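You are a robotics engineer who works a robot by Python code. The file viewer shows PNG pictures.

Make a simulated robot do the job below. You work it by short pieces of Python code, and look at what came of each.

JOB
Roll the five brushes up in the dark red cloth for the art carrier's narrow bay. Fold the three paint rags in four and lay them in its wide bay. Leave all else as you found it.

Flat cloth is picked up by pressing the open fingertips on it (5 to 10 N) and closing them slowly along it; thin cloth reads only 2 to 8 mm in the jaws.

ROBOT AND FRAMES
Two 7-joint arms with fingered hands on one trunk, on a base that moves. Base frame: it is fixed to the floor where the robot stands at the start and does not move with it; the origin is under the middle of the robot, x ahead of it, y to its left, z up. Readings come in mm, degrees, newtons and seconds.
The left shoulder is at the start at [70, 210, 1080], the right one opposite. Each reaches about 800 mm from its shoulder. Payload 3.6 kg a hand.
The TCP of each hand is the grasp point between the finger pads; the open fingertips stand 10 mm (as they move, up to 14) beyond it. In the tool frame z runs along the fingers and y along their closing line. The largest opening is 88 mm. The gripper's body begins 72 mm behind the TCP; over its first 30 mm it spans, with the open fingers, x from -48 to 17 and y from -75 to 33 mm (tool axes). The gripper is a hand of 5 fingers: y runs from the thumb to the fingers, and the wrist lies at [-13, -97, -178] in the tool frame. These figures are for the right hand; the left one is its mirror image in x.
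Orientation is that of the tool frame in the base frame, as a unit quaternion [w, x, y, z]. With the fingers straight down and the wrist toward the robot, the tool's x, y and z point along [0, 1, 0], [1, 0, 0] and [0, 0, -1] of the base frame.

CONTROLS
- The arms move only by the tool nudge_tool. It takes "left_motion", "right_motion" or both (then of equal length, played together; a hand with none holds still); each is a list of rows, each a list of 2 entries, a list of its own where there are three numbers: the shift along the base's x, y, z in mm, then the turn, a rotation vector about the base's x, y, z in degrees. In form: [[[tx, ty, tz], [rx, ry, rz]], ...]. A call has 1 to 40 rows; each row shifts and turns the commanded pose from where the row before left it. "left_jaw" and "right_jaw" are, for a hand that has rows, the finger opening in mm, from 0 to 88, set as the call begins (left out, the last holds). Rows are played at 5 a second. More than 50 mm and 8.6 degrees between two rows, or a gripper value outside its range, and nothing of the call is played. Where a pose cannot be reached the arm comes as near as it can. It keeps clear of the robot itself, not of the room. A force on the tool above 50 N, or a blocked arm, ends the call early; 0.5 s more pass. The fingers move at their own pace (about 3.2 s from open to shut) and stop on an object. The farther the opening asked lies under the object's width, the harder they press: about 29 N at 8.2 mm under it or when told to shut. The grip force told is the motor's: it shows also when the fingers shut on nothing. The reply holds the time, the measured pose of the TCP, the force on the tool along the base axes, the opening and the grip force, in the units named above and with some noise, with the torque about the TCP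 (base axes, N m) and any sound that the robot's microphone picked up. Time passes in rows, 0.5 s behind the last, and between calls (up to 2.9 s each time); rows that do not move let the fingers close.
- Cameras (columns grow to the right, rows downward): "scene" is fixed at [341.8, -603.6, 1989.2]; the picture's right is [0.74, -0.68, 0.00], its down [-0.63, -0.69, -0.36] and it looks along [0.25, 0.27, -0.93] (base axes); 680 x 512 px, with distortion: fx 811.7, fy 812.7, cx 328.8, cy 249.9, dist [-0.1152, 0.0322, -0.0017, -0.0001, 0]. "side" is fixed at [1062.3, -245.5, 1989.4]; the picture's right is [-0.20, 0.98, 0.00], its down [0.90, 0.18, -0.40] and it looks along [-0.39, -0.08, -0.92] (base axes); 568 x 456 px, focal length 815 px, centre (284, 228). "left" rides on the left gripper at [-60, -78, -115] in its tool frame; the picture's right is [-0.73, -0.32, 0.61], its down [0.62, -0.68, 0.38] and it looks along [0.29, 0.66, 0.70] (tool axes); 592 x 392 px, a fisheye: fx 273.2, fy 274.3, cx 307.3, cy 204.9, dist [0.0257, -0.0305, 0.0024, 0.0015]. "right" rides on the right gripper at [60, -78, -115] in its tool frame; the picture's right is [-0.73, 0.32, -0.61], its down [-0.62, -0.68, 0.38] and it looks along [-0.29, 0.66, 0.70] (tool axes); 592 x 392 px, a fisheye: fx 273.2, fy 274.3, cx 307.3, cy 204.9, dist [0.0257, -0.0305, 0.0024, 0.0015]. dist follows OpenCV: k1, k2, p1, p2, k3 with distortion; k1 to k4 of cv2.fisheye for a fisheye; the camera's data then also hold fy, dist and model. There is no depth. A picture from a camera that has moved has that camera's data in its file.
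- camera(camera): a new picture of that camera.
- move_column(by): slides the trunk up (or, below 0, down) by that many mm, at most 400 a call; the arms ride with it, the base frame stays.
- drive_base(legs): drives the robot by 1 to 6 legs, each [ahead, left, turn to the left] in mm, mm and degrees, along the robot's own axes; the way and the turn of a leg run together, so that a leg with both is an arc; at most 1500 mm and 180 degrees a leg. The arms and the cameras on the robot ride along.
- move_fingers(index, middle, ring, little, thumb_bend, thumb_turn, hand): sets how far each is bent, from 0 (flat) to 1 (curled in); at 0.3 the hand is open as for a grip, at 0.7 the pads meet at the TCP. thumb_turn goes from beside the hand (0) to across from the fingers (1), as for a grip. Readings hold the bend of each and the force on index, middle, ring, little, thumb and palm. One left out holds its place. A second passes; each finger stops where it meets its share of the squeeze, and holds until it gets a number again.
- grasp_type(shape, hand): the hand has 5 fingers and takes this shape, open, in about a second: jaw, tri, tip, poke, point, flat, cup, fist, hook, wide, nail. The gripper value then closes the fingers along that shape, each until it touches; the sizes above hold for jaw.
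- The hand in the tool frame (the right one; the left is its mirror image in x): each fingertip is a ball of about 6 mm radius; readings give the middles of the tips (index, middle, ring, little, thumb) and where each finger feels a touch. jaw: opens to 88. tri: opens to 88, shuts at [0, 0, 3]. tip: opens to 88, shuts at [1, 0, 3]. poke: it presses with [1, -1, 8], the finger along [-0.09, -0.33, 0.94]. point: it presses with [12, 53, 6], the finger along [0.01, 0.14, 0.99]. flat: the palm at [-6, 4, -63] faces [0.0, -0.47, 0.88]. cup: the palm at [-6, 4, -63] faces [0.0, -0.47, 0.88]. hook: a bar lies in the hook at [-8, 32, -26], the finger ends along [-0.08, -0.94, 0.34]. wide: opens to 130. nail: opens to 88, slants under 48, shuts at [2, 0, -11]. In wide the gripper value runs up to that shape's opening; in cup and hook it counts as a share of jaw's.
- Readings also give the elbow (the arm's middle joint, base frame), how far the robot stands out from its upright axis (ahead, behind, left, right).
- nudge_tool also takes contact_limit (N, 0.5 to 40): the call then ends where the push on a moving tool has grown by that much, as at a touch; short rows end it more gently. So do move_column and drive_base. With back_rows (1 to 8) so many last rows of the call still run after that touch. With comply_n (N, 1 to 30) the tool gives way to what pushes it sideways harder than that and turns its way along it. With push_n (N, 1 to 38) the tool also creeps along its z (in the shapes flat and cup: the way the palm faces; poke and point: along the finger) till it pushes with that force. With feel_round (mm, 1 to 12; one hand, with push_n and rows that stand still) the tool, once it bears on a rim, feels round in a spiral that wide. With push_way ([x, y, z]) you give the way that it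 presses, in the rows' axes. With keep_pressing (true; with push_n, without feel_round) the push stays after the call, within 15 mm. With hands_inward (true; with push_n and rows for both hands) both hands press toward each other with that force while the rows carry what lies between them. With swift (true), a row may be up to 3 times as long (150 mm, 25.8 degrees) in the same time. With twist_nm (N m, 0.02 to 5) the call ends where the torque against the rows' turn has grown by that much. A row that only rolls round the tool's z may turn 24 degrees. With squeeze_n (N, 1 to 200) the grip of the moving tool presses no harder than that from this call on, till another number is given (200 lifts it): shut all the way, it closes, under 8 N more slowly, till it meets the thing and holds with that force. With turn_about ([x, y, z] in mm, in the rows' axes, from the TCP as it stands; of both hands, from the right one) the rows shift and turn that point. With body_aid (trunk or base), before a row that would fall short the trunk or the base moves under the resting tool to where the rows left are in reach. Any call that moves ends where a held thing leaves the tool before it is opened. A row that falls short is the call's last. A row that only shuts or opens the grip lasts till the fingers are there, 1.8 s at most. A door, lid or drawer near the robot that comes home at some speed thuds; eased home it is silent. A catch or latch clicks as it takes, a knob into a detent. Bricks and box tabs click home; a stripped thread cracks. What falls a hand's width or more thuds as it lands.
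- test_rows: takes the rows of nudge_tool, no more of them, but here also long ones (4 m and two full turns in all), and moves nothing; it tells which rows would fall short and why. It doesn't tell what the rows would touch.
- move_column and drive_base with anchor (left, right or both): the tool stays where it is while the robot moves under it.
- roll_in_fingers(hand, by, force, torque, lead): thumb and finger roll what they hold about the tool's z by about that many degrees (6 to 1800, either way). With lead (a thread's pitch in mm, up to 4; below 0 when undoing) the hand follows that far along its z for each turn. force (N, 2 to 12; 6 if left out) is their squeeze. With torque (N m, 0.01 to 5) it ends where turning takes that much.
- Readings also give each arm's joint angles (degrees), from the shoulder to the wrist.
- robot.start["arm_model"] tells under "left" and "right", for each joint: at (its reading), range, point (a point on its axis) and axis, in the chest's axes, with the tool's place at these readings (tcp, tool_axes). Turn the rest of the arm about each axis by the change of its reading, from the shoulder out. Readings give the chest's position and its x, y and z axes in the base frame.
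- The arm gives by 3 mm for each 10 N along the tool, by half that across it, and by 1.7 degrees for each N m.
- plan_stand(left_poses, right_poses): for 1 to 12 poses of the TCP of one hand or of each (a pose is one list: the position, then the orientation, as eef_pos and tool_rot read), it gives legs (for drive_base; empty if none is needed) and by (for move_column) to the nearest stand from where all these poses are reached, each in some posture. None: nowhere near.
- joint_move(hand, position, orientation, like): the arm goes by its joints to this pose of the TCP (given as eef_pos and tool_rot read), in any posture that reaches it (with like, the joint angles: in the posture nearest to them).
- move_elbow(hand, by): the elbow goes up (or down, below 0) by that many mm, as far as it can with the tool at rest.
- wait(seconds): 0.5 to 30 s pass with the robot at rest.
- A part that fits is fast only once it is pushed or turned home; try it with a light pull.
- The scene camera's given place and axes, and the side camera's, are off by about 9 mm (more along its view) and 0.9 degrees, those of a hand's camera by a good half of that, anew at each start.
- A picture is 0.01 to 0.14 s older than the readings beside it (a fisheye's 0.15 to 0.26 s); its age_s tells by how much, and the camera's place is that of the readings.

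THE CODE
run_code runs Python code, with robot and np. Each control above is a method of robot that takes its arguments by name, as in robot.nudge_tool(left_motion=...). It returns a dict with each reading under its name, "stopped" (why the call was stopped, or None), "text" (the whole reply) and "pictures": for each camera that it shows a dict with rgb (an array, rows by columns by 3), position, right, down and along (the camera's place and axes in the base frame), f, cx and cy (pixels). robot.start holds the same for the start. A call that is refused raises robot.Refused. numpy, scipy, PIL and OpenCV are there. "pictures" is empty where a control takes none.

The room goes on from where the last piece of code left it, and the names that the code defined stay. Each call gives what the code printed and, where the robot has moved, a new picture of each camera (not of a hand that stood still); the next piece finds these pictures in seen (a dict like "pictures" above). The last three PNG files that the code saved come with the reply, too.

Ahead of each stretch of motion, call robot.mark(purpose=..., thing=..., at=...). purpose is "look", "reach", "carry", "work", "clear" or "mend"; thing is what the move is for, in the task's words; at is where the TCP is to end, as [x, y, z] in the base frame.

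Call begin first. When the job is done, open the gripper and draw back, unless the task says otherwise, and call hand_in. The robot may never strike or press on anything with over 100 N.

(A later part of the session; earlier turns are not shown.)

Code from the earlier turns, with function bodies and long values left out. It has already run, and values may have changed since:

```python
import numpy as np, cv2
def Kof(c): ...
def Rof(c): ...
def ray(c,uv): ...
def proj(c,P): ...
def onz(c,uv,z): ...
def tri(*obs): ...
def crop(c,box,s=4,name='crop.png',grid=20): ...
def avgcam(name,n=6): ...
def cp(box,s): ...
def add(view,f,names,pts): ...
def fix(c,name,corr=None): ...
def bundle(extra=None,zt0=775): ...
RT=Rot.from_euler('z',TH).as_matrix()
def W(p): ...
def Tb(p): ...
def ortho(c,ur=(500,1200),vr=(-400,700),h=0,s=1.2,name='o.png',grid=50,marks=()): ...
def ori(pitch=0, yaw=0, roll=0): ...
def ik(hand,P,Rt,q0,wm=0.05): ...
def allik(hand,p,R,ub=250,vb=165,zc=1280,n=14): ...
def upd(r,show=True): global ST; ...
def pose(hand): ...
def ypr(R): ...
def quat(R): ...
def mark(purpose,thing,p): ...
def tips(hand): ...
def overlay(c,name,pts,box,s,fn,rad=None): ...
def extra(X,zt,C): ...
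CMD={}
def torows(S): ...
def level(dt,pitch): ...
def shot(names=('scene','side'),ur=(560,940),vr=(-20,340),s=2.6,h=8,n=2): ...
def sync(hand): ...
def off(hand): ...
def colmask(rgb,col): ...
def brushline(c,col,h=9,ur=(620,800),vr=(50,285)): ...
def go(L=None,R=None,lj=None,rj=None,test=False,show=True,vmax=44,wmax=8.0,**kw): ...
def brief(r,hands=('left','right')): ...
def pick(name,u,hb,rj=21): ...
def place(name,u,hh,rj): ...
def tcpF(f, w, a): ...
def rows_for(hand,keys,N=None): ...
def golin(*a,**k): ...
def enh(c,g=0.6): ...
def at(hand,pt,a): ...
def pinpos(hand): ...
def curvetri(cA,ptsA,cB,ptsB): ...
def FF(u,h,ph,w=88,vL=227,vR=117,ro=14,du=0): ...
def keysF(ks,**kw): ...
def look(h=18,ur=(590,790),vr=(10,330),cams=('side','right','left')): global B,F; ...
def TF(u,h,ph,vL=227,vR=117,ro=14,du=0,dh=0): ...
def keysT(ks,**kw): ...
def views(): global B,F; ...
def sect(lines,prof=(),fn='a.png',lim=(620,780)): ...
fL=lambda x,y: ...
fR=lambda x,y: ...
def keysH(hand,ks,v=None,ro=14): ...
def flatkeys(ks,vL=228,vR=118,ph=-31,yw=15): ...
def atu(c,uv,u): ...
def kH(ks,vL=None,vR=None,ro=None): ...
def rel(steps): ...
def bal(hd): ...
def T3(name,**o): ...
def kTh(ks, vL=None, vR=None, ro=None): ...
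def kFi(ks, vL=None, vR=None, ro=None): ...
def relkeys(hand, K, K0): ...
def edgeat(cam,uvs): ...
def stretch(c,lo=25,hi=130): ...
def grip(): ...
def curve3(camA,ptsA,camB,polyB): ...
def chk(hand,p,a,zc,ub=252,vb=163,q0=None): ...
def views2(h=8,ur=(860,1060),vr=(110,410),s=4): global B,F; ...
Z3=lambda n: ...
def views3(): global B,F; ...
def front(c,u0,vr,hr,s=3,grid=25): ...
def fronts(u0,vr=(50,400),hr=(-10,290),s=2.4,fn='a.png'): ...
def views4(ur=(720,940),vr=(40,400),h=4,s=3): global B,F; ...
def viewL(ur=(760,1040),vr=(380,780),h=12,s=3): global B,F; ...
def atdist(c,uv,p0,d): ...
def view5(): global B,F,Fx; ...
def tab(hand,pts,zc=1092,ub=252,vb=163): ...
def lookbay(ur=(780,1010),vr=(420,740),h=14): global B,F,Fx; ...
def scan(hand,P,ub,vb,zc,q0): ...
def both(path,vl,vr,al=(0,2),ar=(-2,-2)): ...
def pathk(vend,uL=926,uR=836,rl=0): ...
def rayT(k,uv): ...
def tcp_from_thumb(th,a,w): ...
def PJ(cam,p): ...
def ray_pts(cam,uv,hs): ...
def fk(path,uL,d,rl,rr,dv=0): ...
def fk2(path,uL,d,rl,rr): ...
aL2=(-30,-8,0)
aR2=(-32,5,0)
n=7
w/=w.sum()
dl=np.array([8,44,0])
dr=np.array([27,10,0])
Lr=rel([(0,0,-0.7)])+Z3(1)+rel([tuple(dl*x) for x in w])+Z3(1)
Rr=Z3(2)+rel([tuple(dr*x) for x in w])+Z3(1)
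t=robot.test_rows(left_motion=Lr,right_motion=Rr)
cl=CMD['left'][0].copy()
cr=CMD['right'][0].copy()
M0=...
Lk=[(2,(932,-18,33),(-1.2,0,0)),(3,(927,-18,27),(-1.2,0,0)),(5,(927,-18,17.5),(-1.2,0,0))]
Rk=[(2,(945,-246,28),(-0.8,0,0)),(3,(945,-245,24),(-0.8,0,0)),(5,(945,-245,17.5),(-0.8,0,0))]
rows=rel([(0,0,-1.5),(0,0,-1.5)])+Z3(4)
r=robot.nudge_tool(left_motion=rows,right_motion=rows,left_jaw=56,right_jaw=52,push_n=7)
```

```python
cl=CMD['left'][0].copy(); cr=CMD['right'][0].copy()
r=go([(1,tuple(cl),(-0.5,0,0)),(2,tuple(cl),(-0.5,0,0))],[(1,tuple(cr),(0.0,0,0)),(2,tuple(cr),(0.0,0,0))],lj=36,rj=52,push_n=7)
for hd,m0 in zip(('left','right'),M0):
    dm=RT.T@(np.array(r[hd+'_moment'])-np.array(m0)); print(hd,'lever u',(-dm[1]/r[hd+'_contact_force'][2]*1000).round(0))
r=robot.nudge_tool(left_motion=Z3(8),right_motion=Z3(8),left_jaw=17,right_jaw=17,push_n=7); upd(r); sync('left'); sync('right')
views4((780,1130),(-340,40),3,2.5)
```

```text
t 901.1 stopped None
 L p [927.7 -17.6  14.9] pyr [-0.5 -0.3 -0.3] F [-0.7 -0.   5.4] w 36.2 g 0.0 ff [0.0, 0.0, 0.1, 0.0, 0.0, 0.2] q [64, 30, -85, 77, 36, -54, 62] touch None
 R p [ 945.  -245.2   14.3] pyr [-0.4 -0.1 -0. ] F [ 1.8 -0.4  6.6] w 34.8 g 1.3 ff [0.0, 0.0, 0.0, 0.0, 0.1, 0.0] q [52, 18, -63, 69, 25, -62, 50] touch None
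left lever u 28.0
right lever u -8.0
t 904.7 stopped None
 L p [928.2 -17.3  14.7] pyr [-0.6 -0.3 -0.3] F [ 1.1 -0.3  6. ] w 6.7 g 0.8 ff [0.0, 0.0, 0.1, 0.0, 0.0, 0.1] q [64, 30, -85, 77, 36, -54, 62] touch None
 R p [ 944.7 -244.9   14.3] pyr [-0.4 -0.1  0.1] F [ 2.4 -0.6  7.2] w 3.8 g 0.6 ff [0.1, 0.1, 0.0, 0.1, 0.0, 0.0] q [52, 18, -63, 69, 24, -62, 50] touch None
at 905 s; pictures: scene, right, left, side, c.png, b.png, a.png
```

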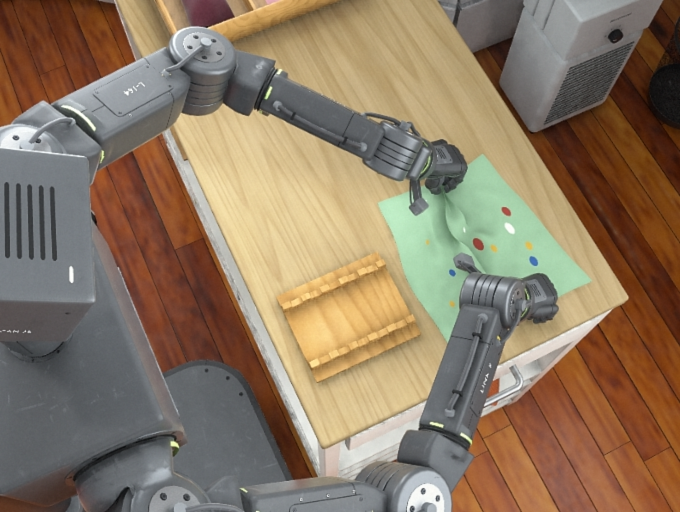

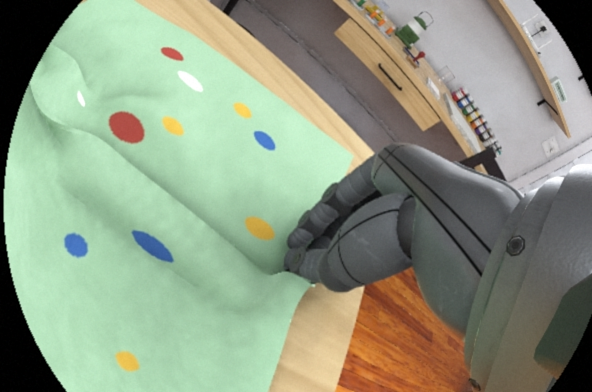

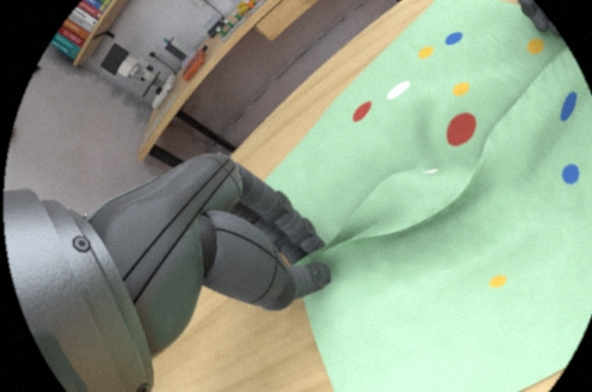

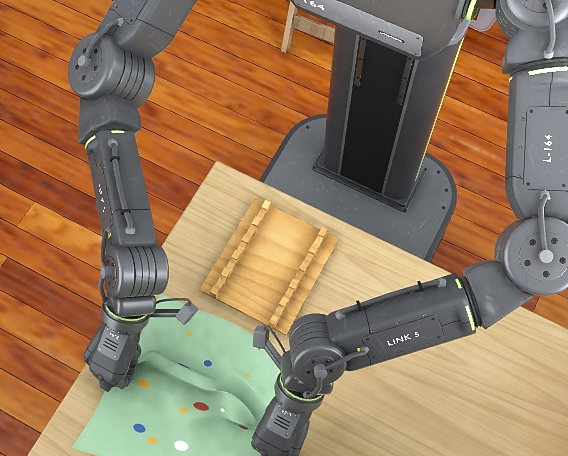

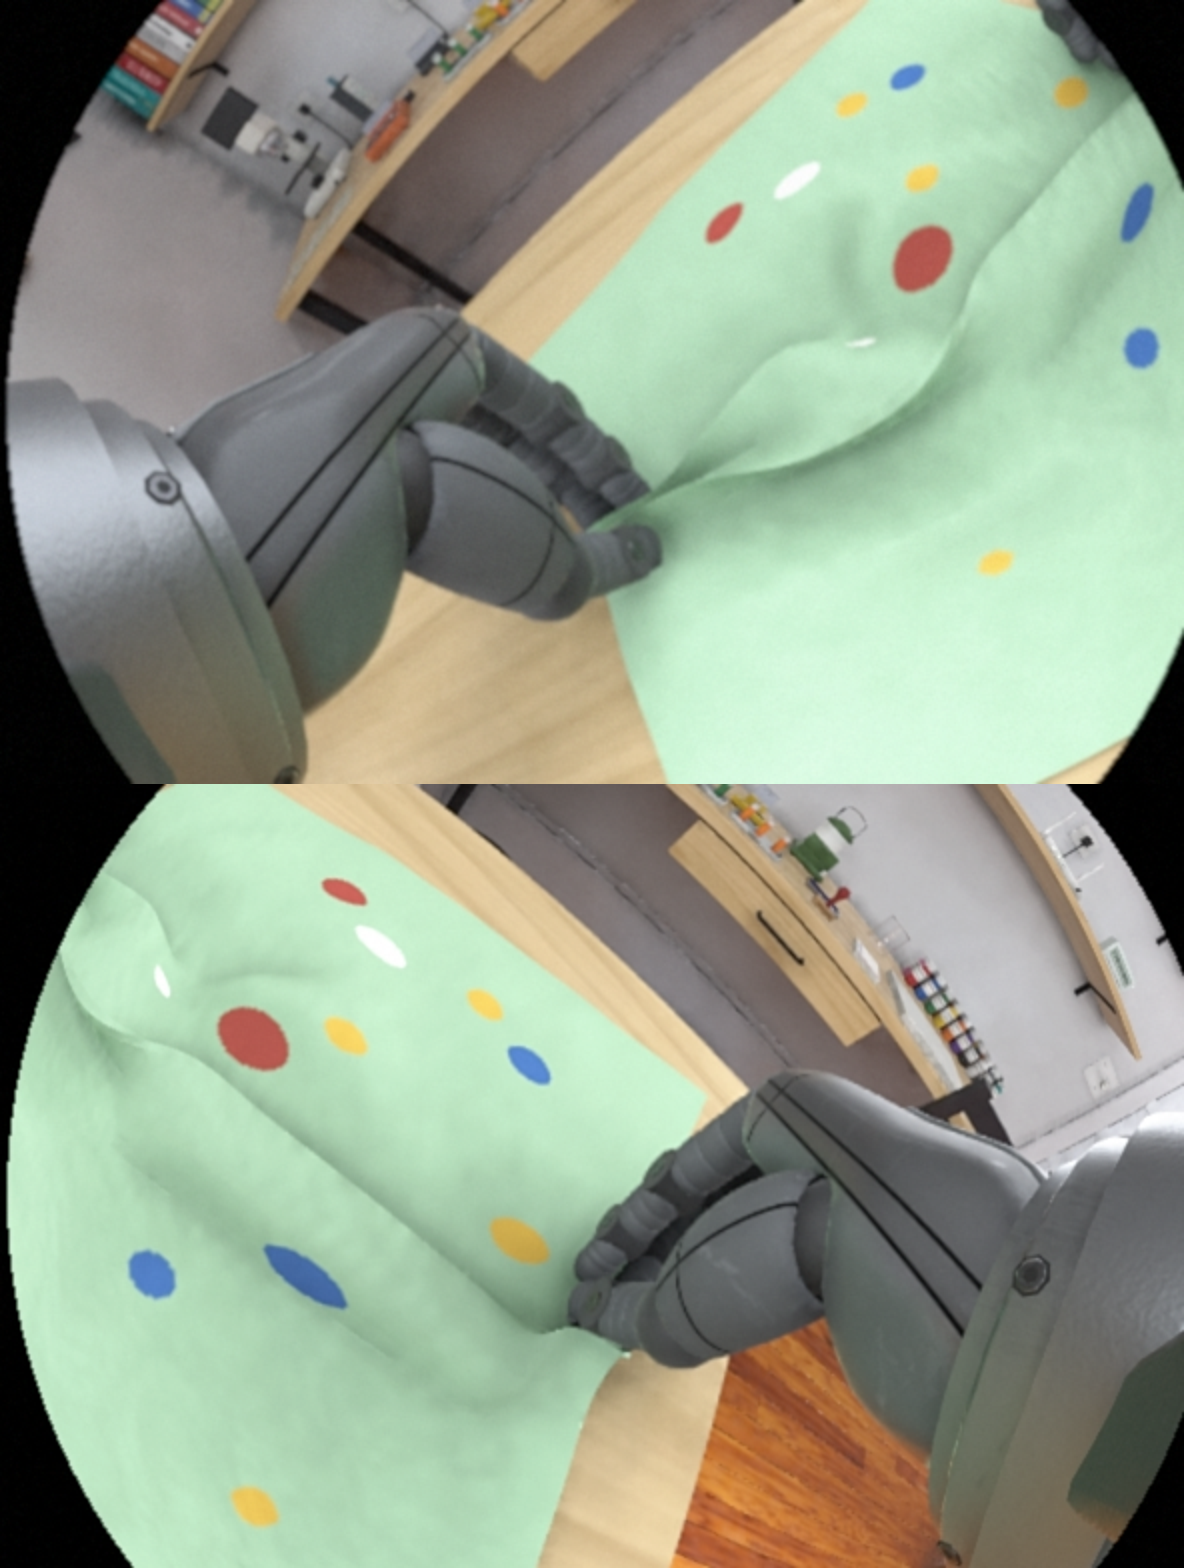

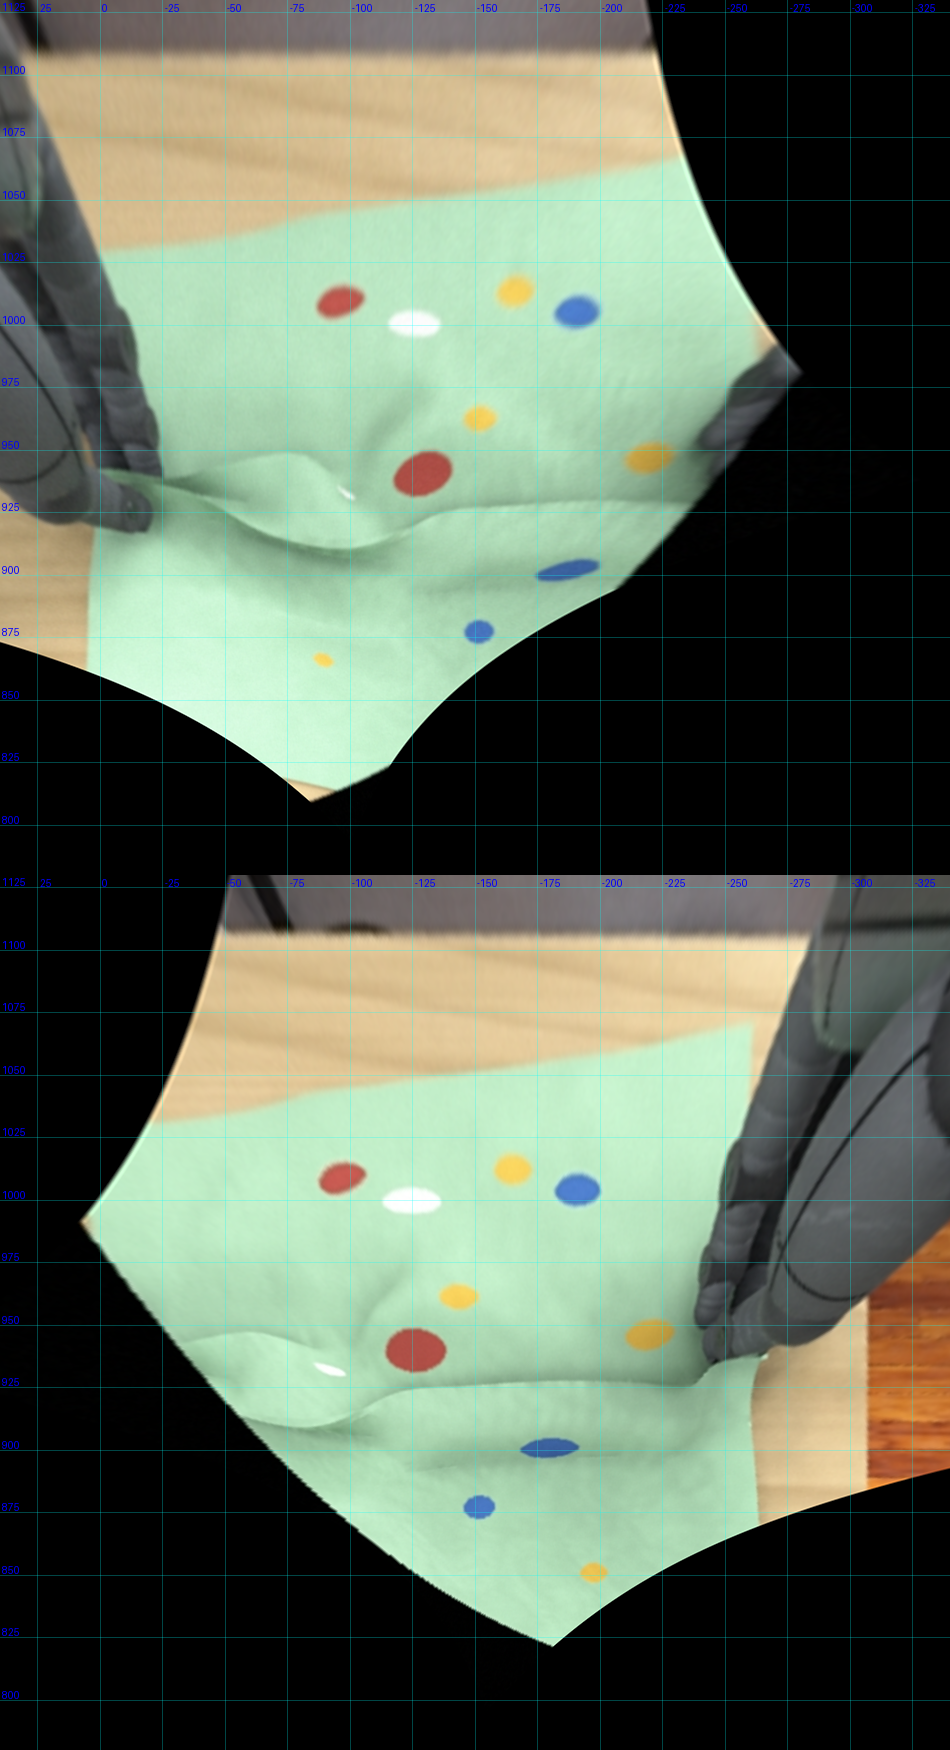

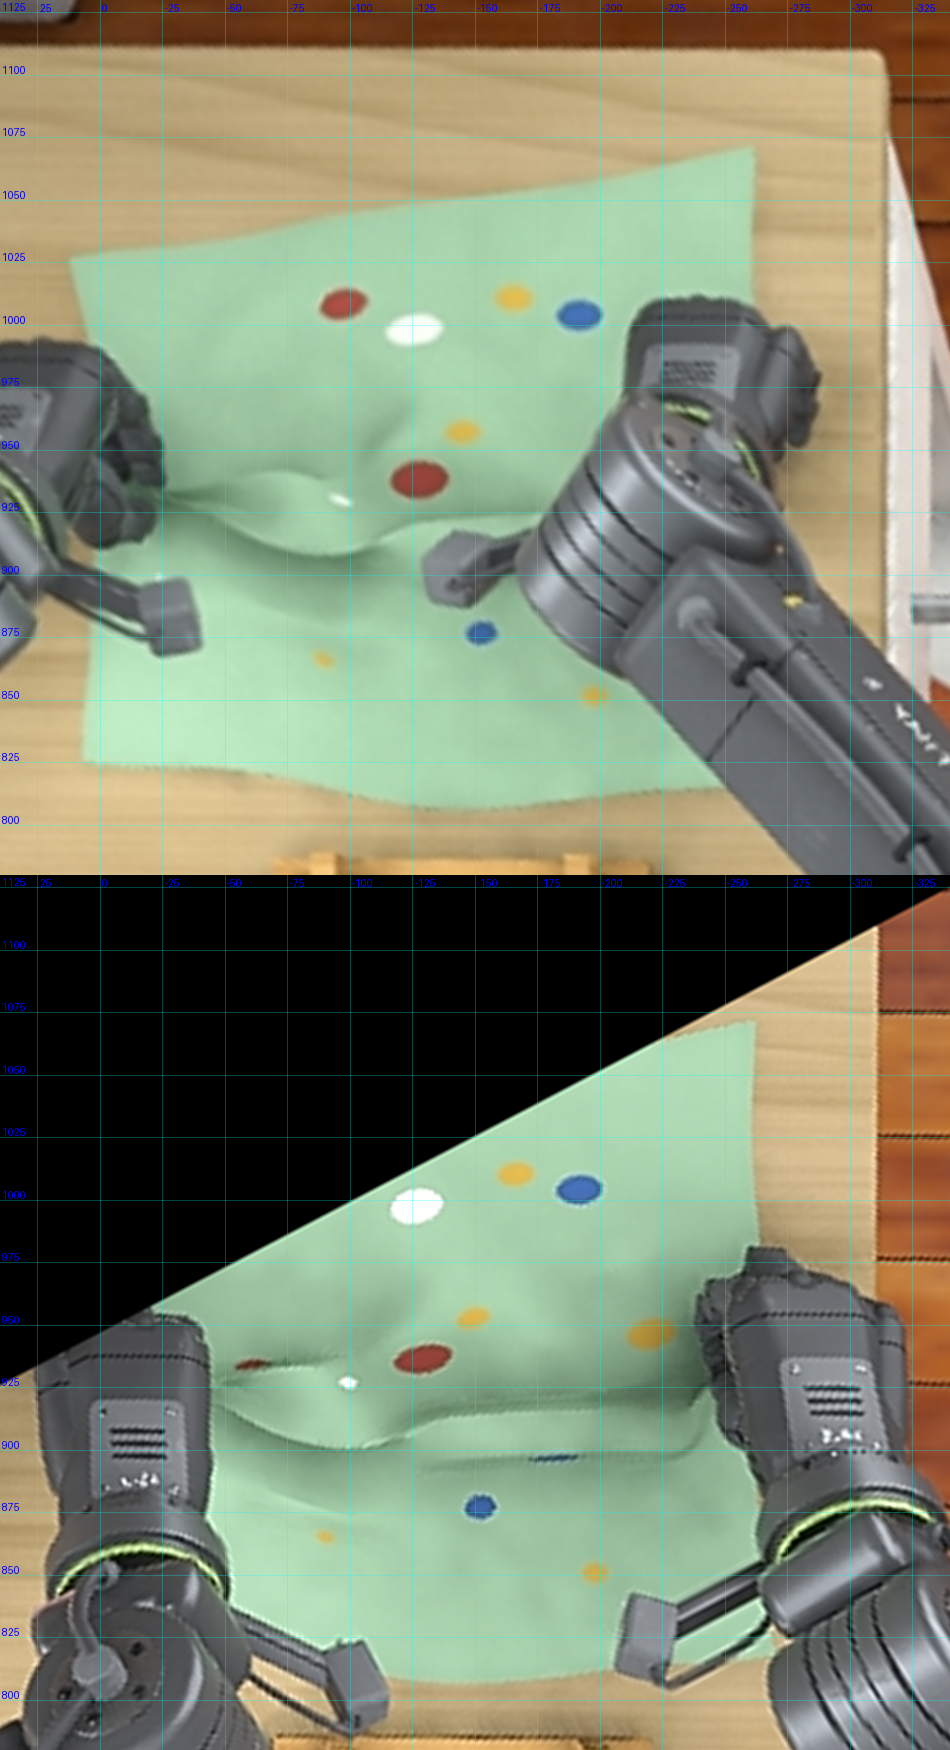

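```python
mark('mend','green paint rag',(935,-240,30))
cl=CMD['left'][0].copy(); cr=CMD['right'][0].copy()
Lk=[(1,tuple(cl+[0,0,1.4]),(-0.5,0,0)),(9,tuple(cl+[0,0,1.4]),(-0.5,0,0))]
Rk=[(2,tuple(cr+[0,0,16]),(-1.5,0,0)),(5,(938,-240,36),(-1.5,0,0)),(9,(936,-239,34),(-1.5,0,0))]
r=go(Lk,Rk,lj=0,rj=60); M0=(r['left_moment'],r['right_moment'])
views4((780,1130),(-340,40),3,2.5)
```

```text
t 907.8 stopped None
 L p [928.4 -17.6  15.6] pyr [-0.5  0.2  0.2] F [1.8 1.3 6.8] w 0.0 g 28.4 ff [0.0, 0.0, 0.1, 0.0, 0.1, 0.1] q [64, 30, -85, 77, 36, -55, 63] touch None
 R p [ 935.9 -239.4   32.7] pyr [-1.1  0.1 -0.2] F [ 0.4 -0.6 -0.2] w 59.5 g 0.2 ff [0.0, 0.1, 0.1, 0.1, 0.1, 0.1] q [52, 20, -62, 75, 24, -66, 52] touch None
at 908 s; pictures: scene, right, left, side, c.png, b.png, a.png
```

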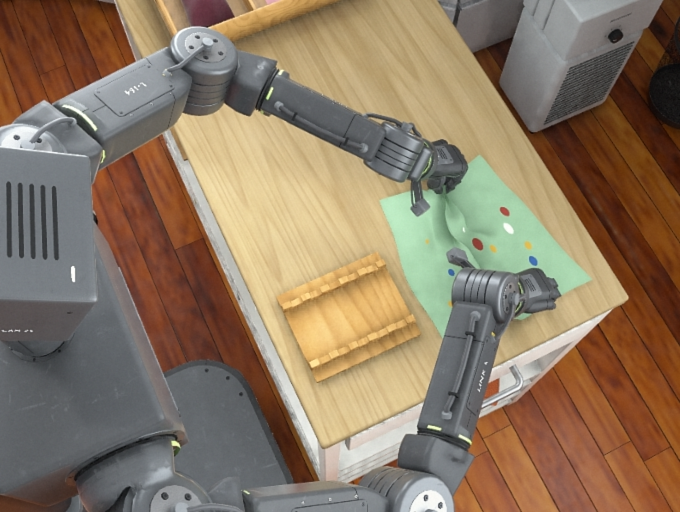

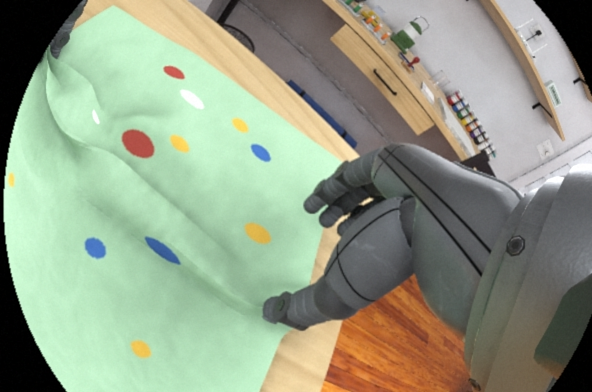

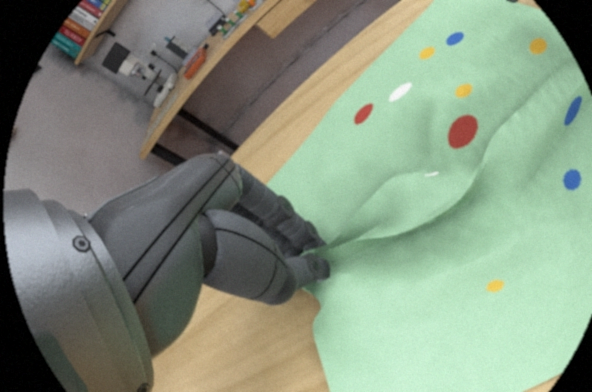

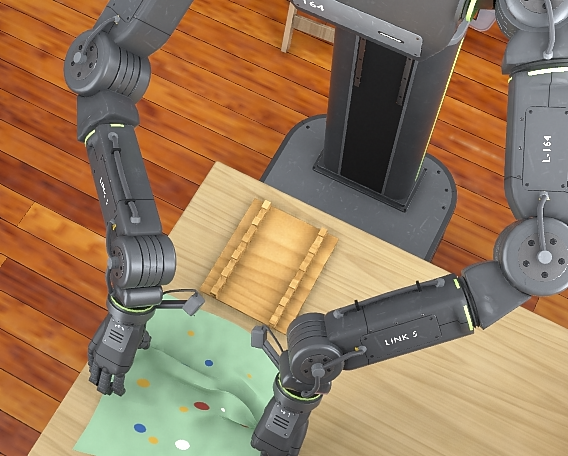

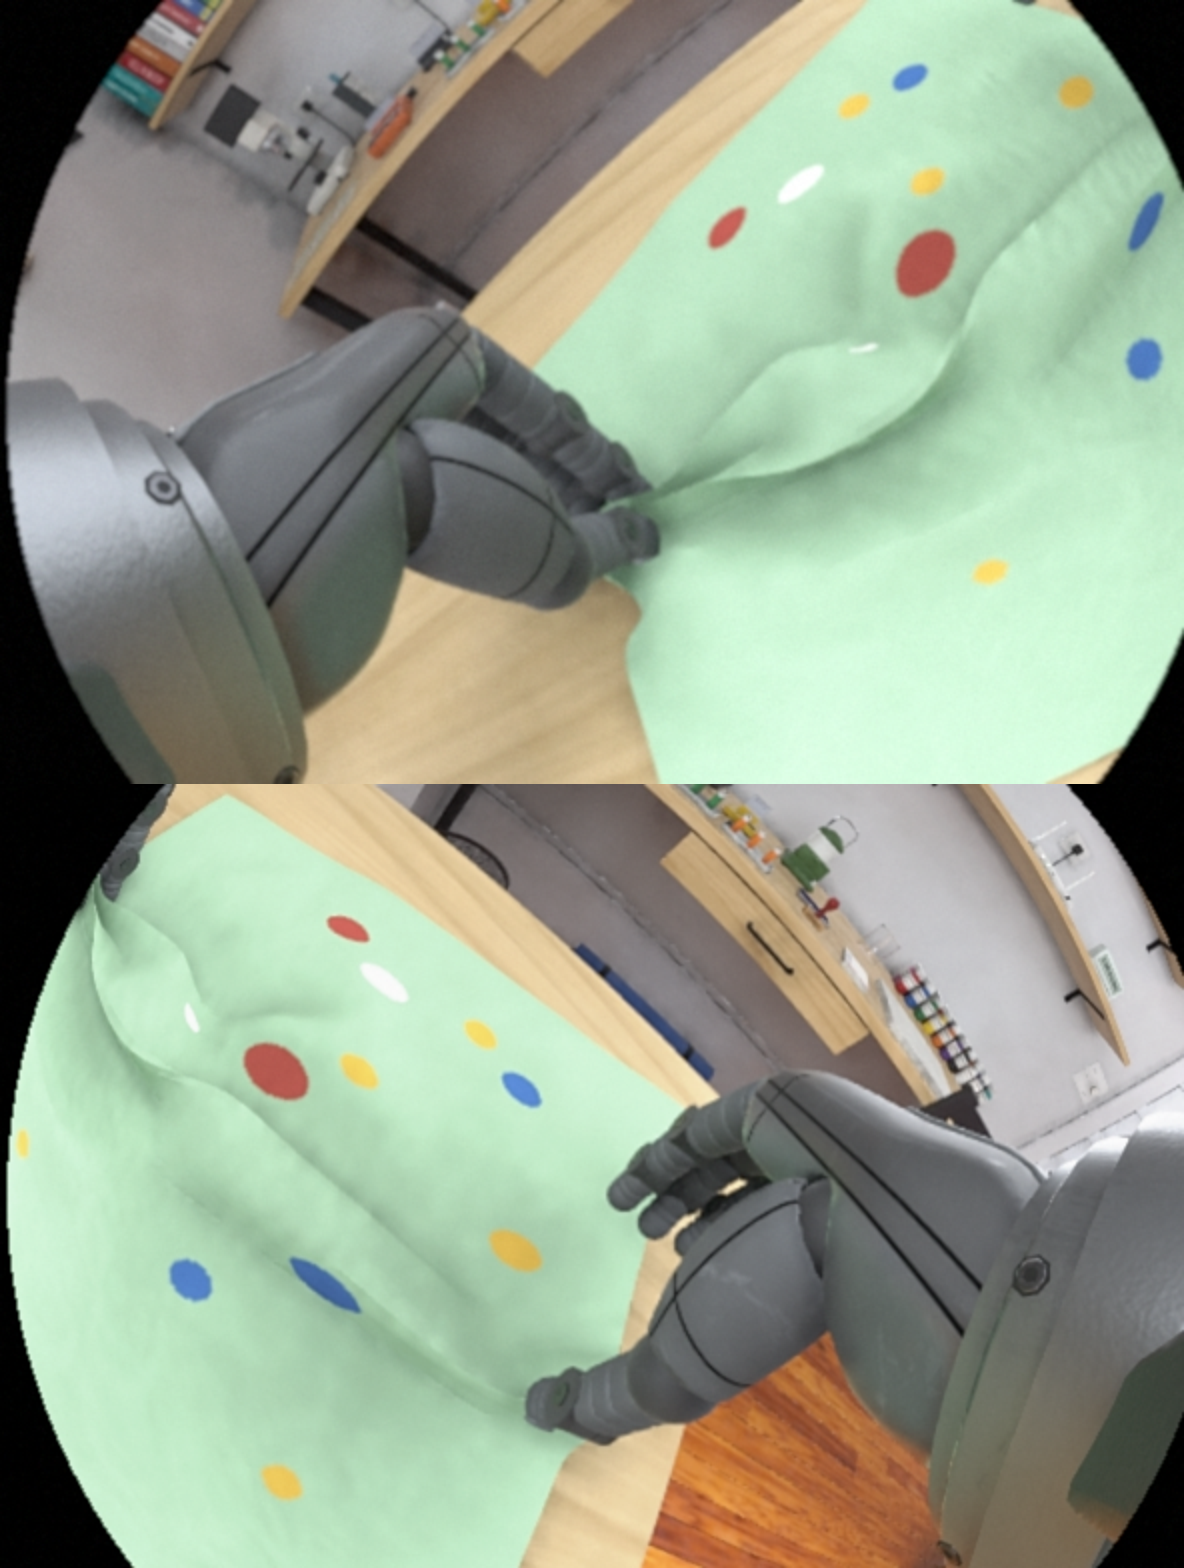

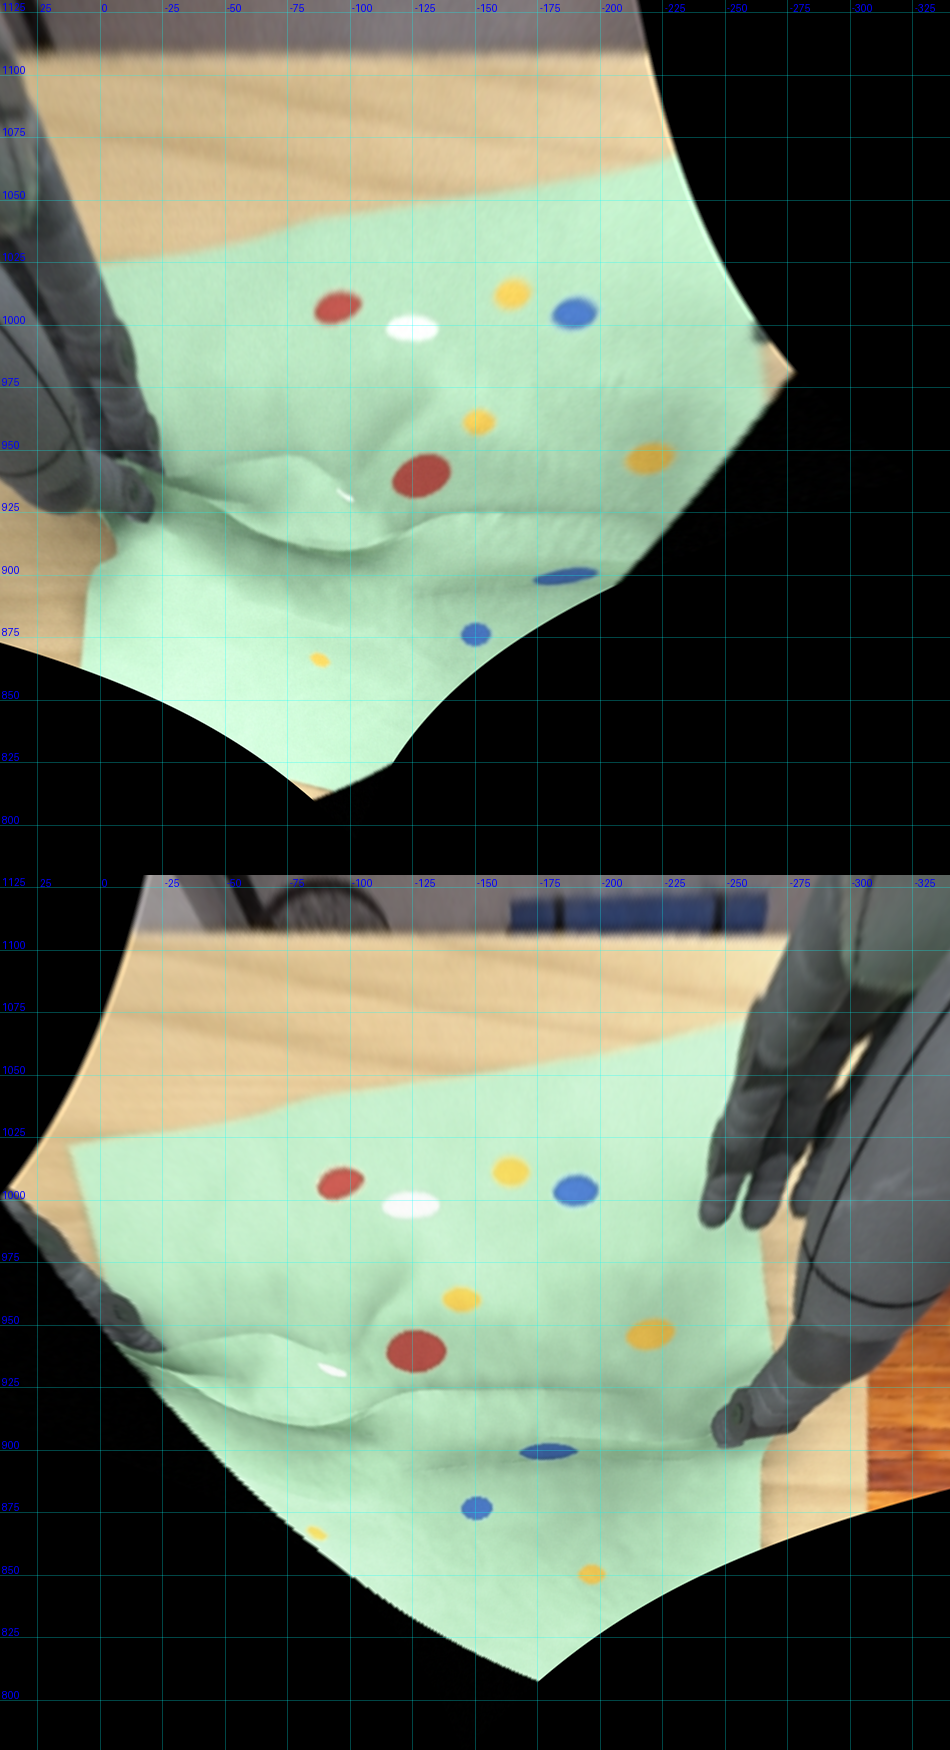

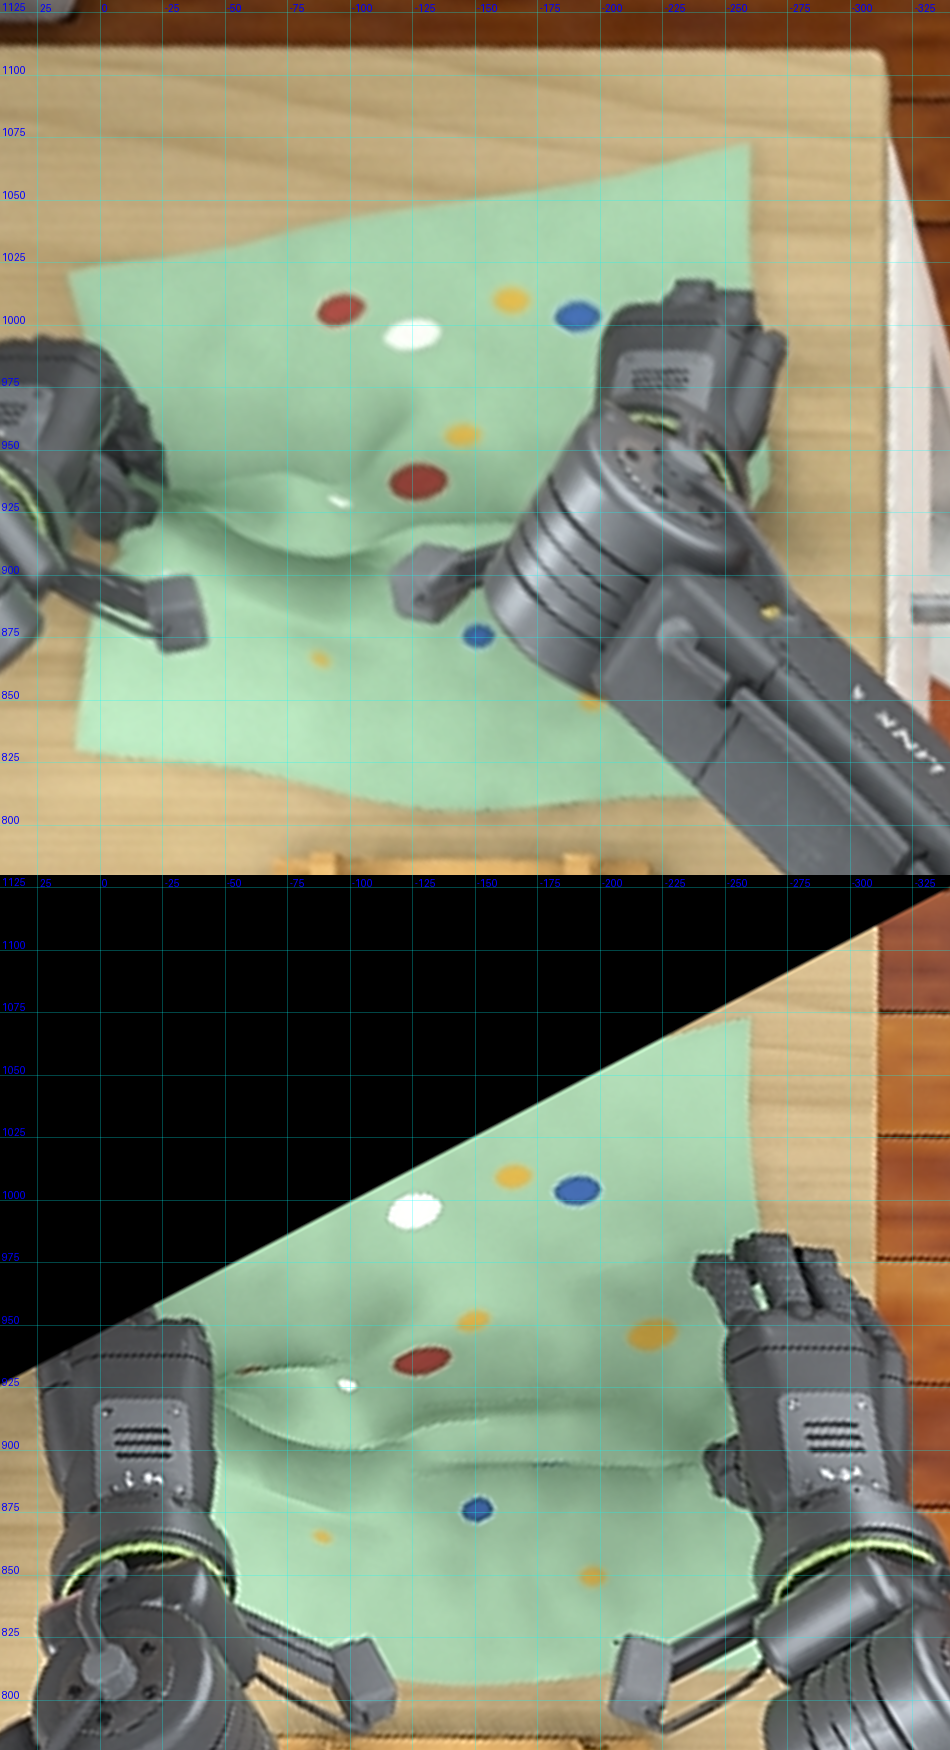

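```python
Rk=[(3,(937,-241,30),(-1.0,0,0)),(5,(937,-242,22),(-1.0,0,0)),(6,(937,-242,17),(-1.0,0,0))]
r=go(None,Rk,rj=86); m0=r['right_moment']
r=robot.nudge_tool(right_motion=rel([(0,0,-1.5),(0,0,-1.5)])+Z3(3),right_jaw=86,push_n=7.5); upd(r); sync('right')
dm=RT.T@(np.array(r['right_moment'])-np.array(m0)); print('lever u',(-dm[1]/r['right_contact_force'][2]*1000).round(0), tips('right'))
views4((780,1130),(-340,40),3,2.5)
```

```text
t 909.4 stopped None
 R p [ 936.8 -242.4   15.9] pyr [-0.6  0.1 -0.2] F [ 0.6 -0.8  0.2] w 80.4 g 0.0 ff [0.0, 0.0, 0.1, 0.1, 0.0, 0.0] q [51, 19, -62, 72, 23, -64, 51] touch None
t 911.1 stopped None
 L p [927.6 -18.2  15.5] pyr [-0.5  0.2  0.2] F [1.1 0.6 6. ] w 0.0 g 28.7 ff [0.0, 0.1, 0.1, 0.0, 0.0, 0.0] q [64, 30, -85, 77, 36, -55, 63] touch None
 R p [ 937.3 -242.    13.3] pyr [-1.   0.1 -0.2] F [ 0.2 -1.9  7. ] w 79.4 g 0.1 ff [0.0, 0.1, 0.1, 0.0, 0.0, 0.1] q [51, 19, -62, 71, 23, -63, 51] touch None
lever u 28.0 [[ 985.3 -237.3   10.2]
 [ 986.5 -250.7   10.9]
 [ 987.1 -266.1   15.1]
 [ 984.4 -277.3   30.4]
 [ 888.2 -241.8   12. ]]
at 912 s; pictures: scene, right, side, c.png, b.png, a.png
```

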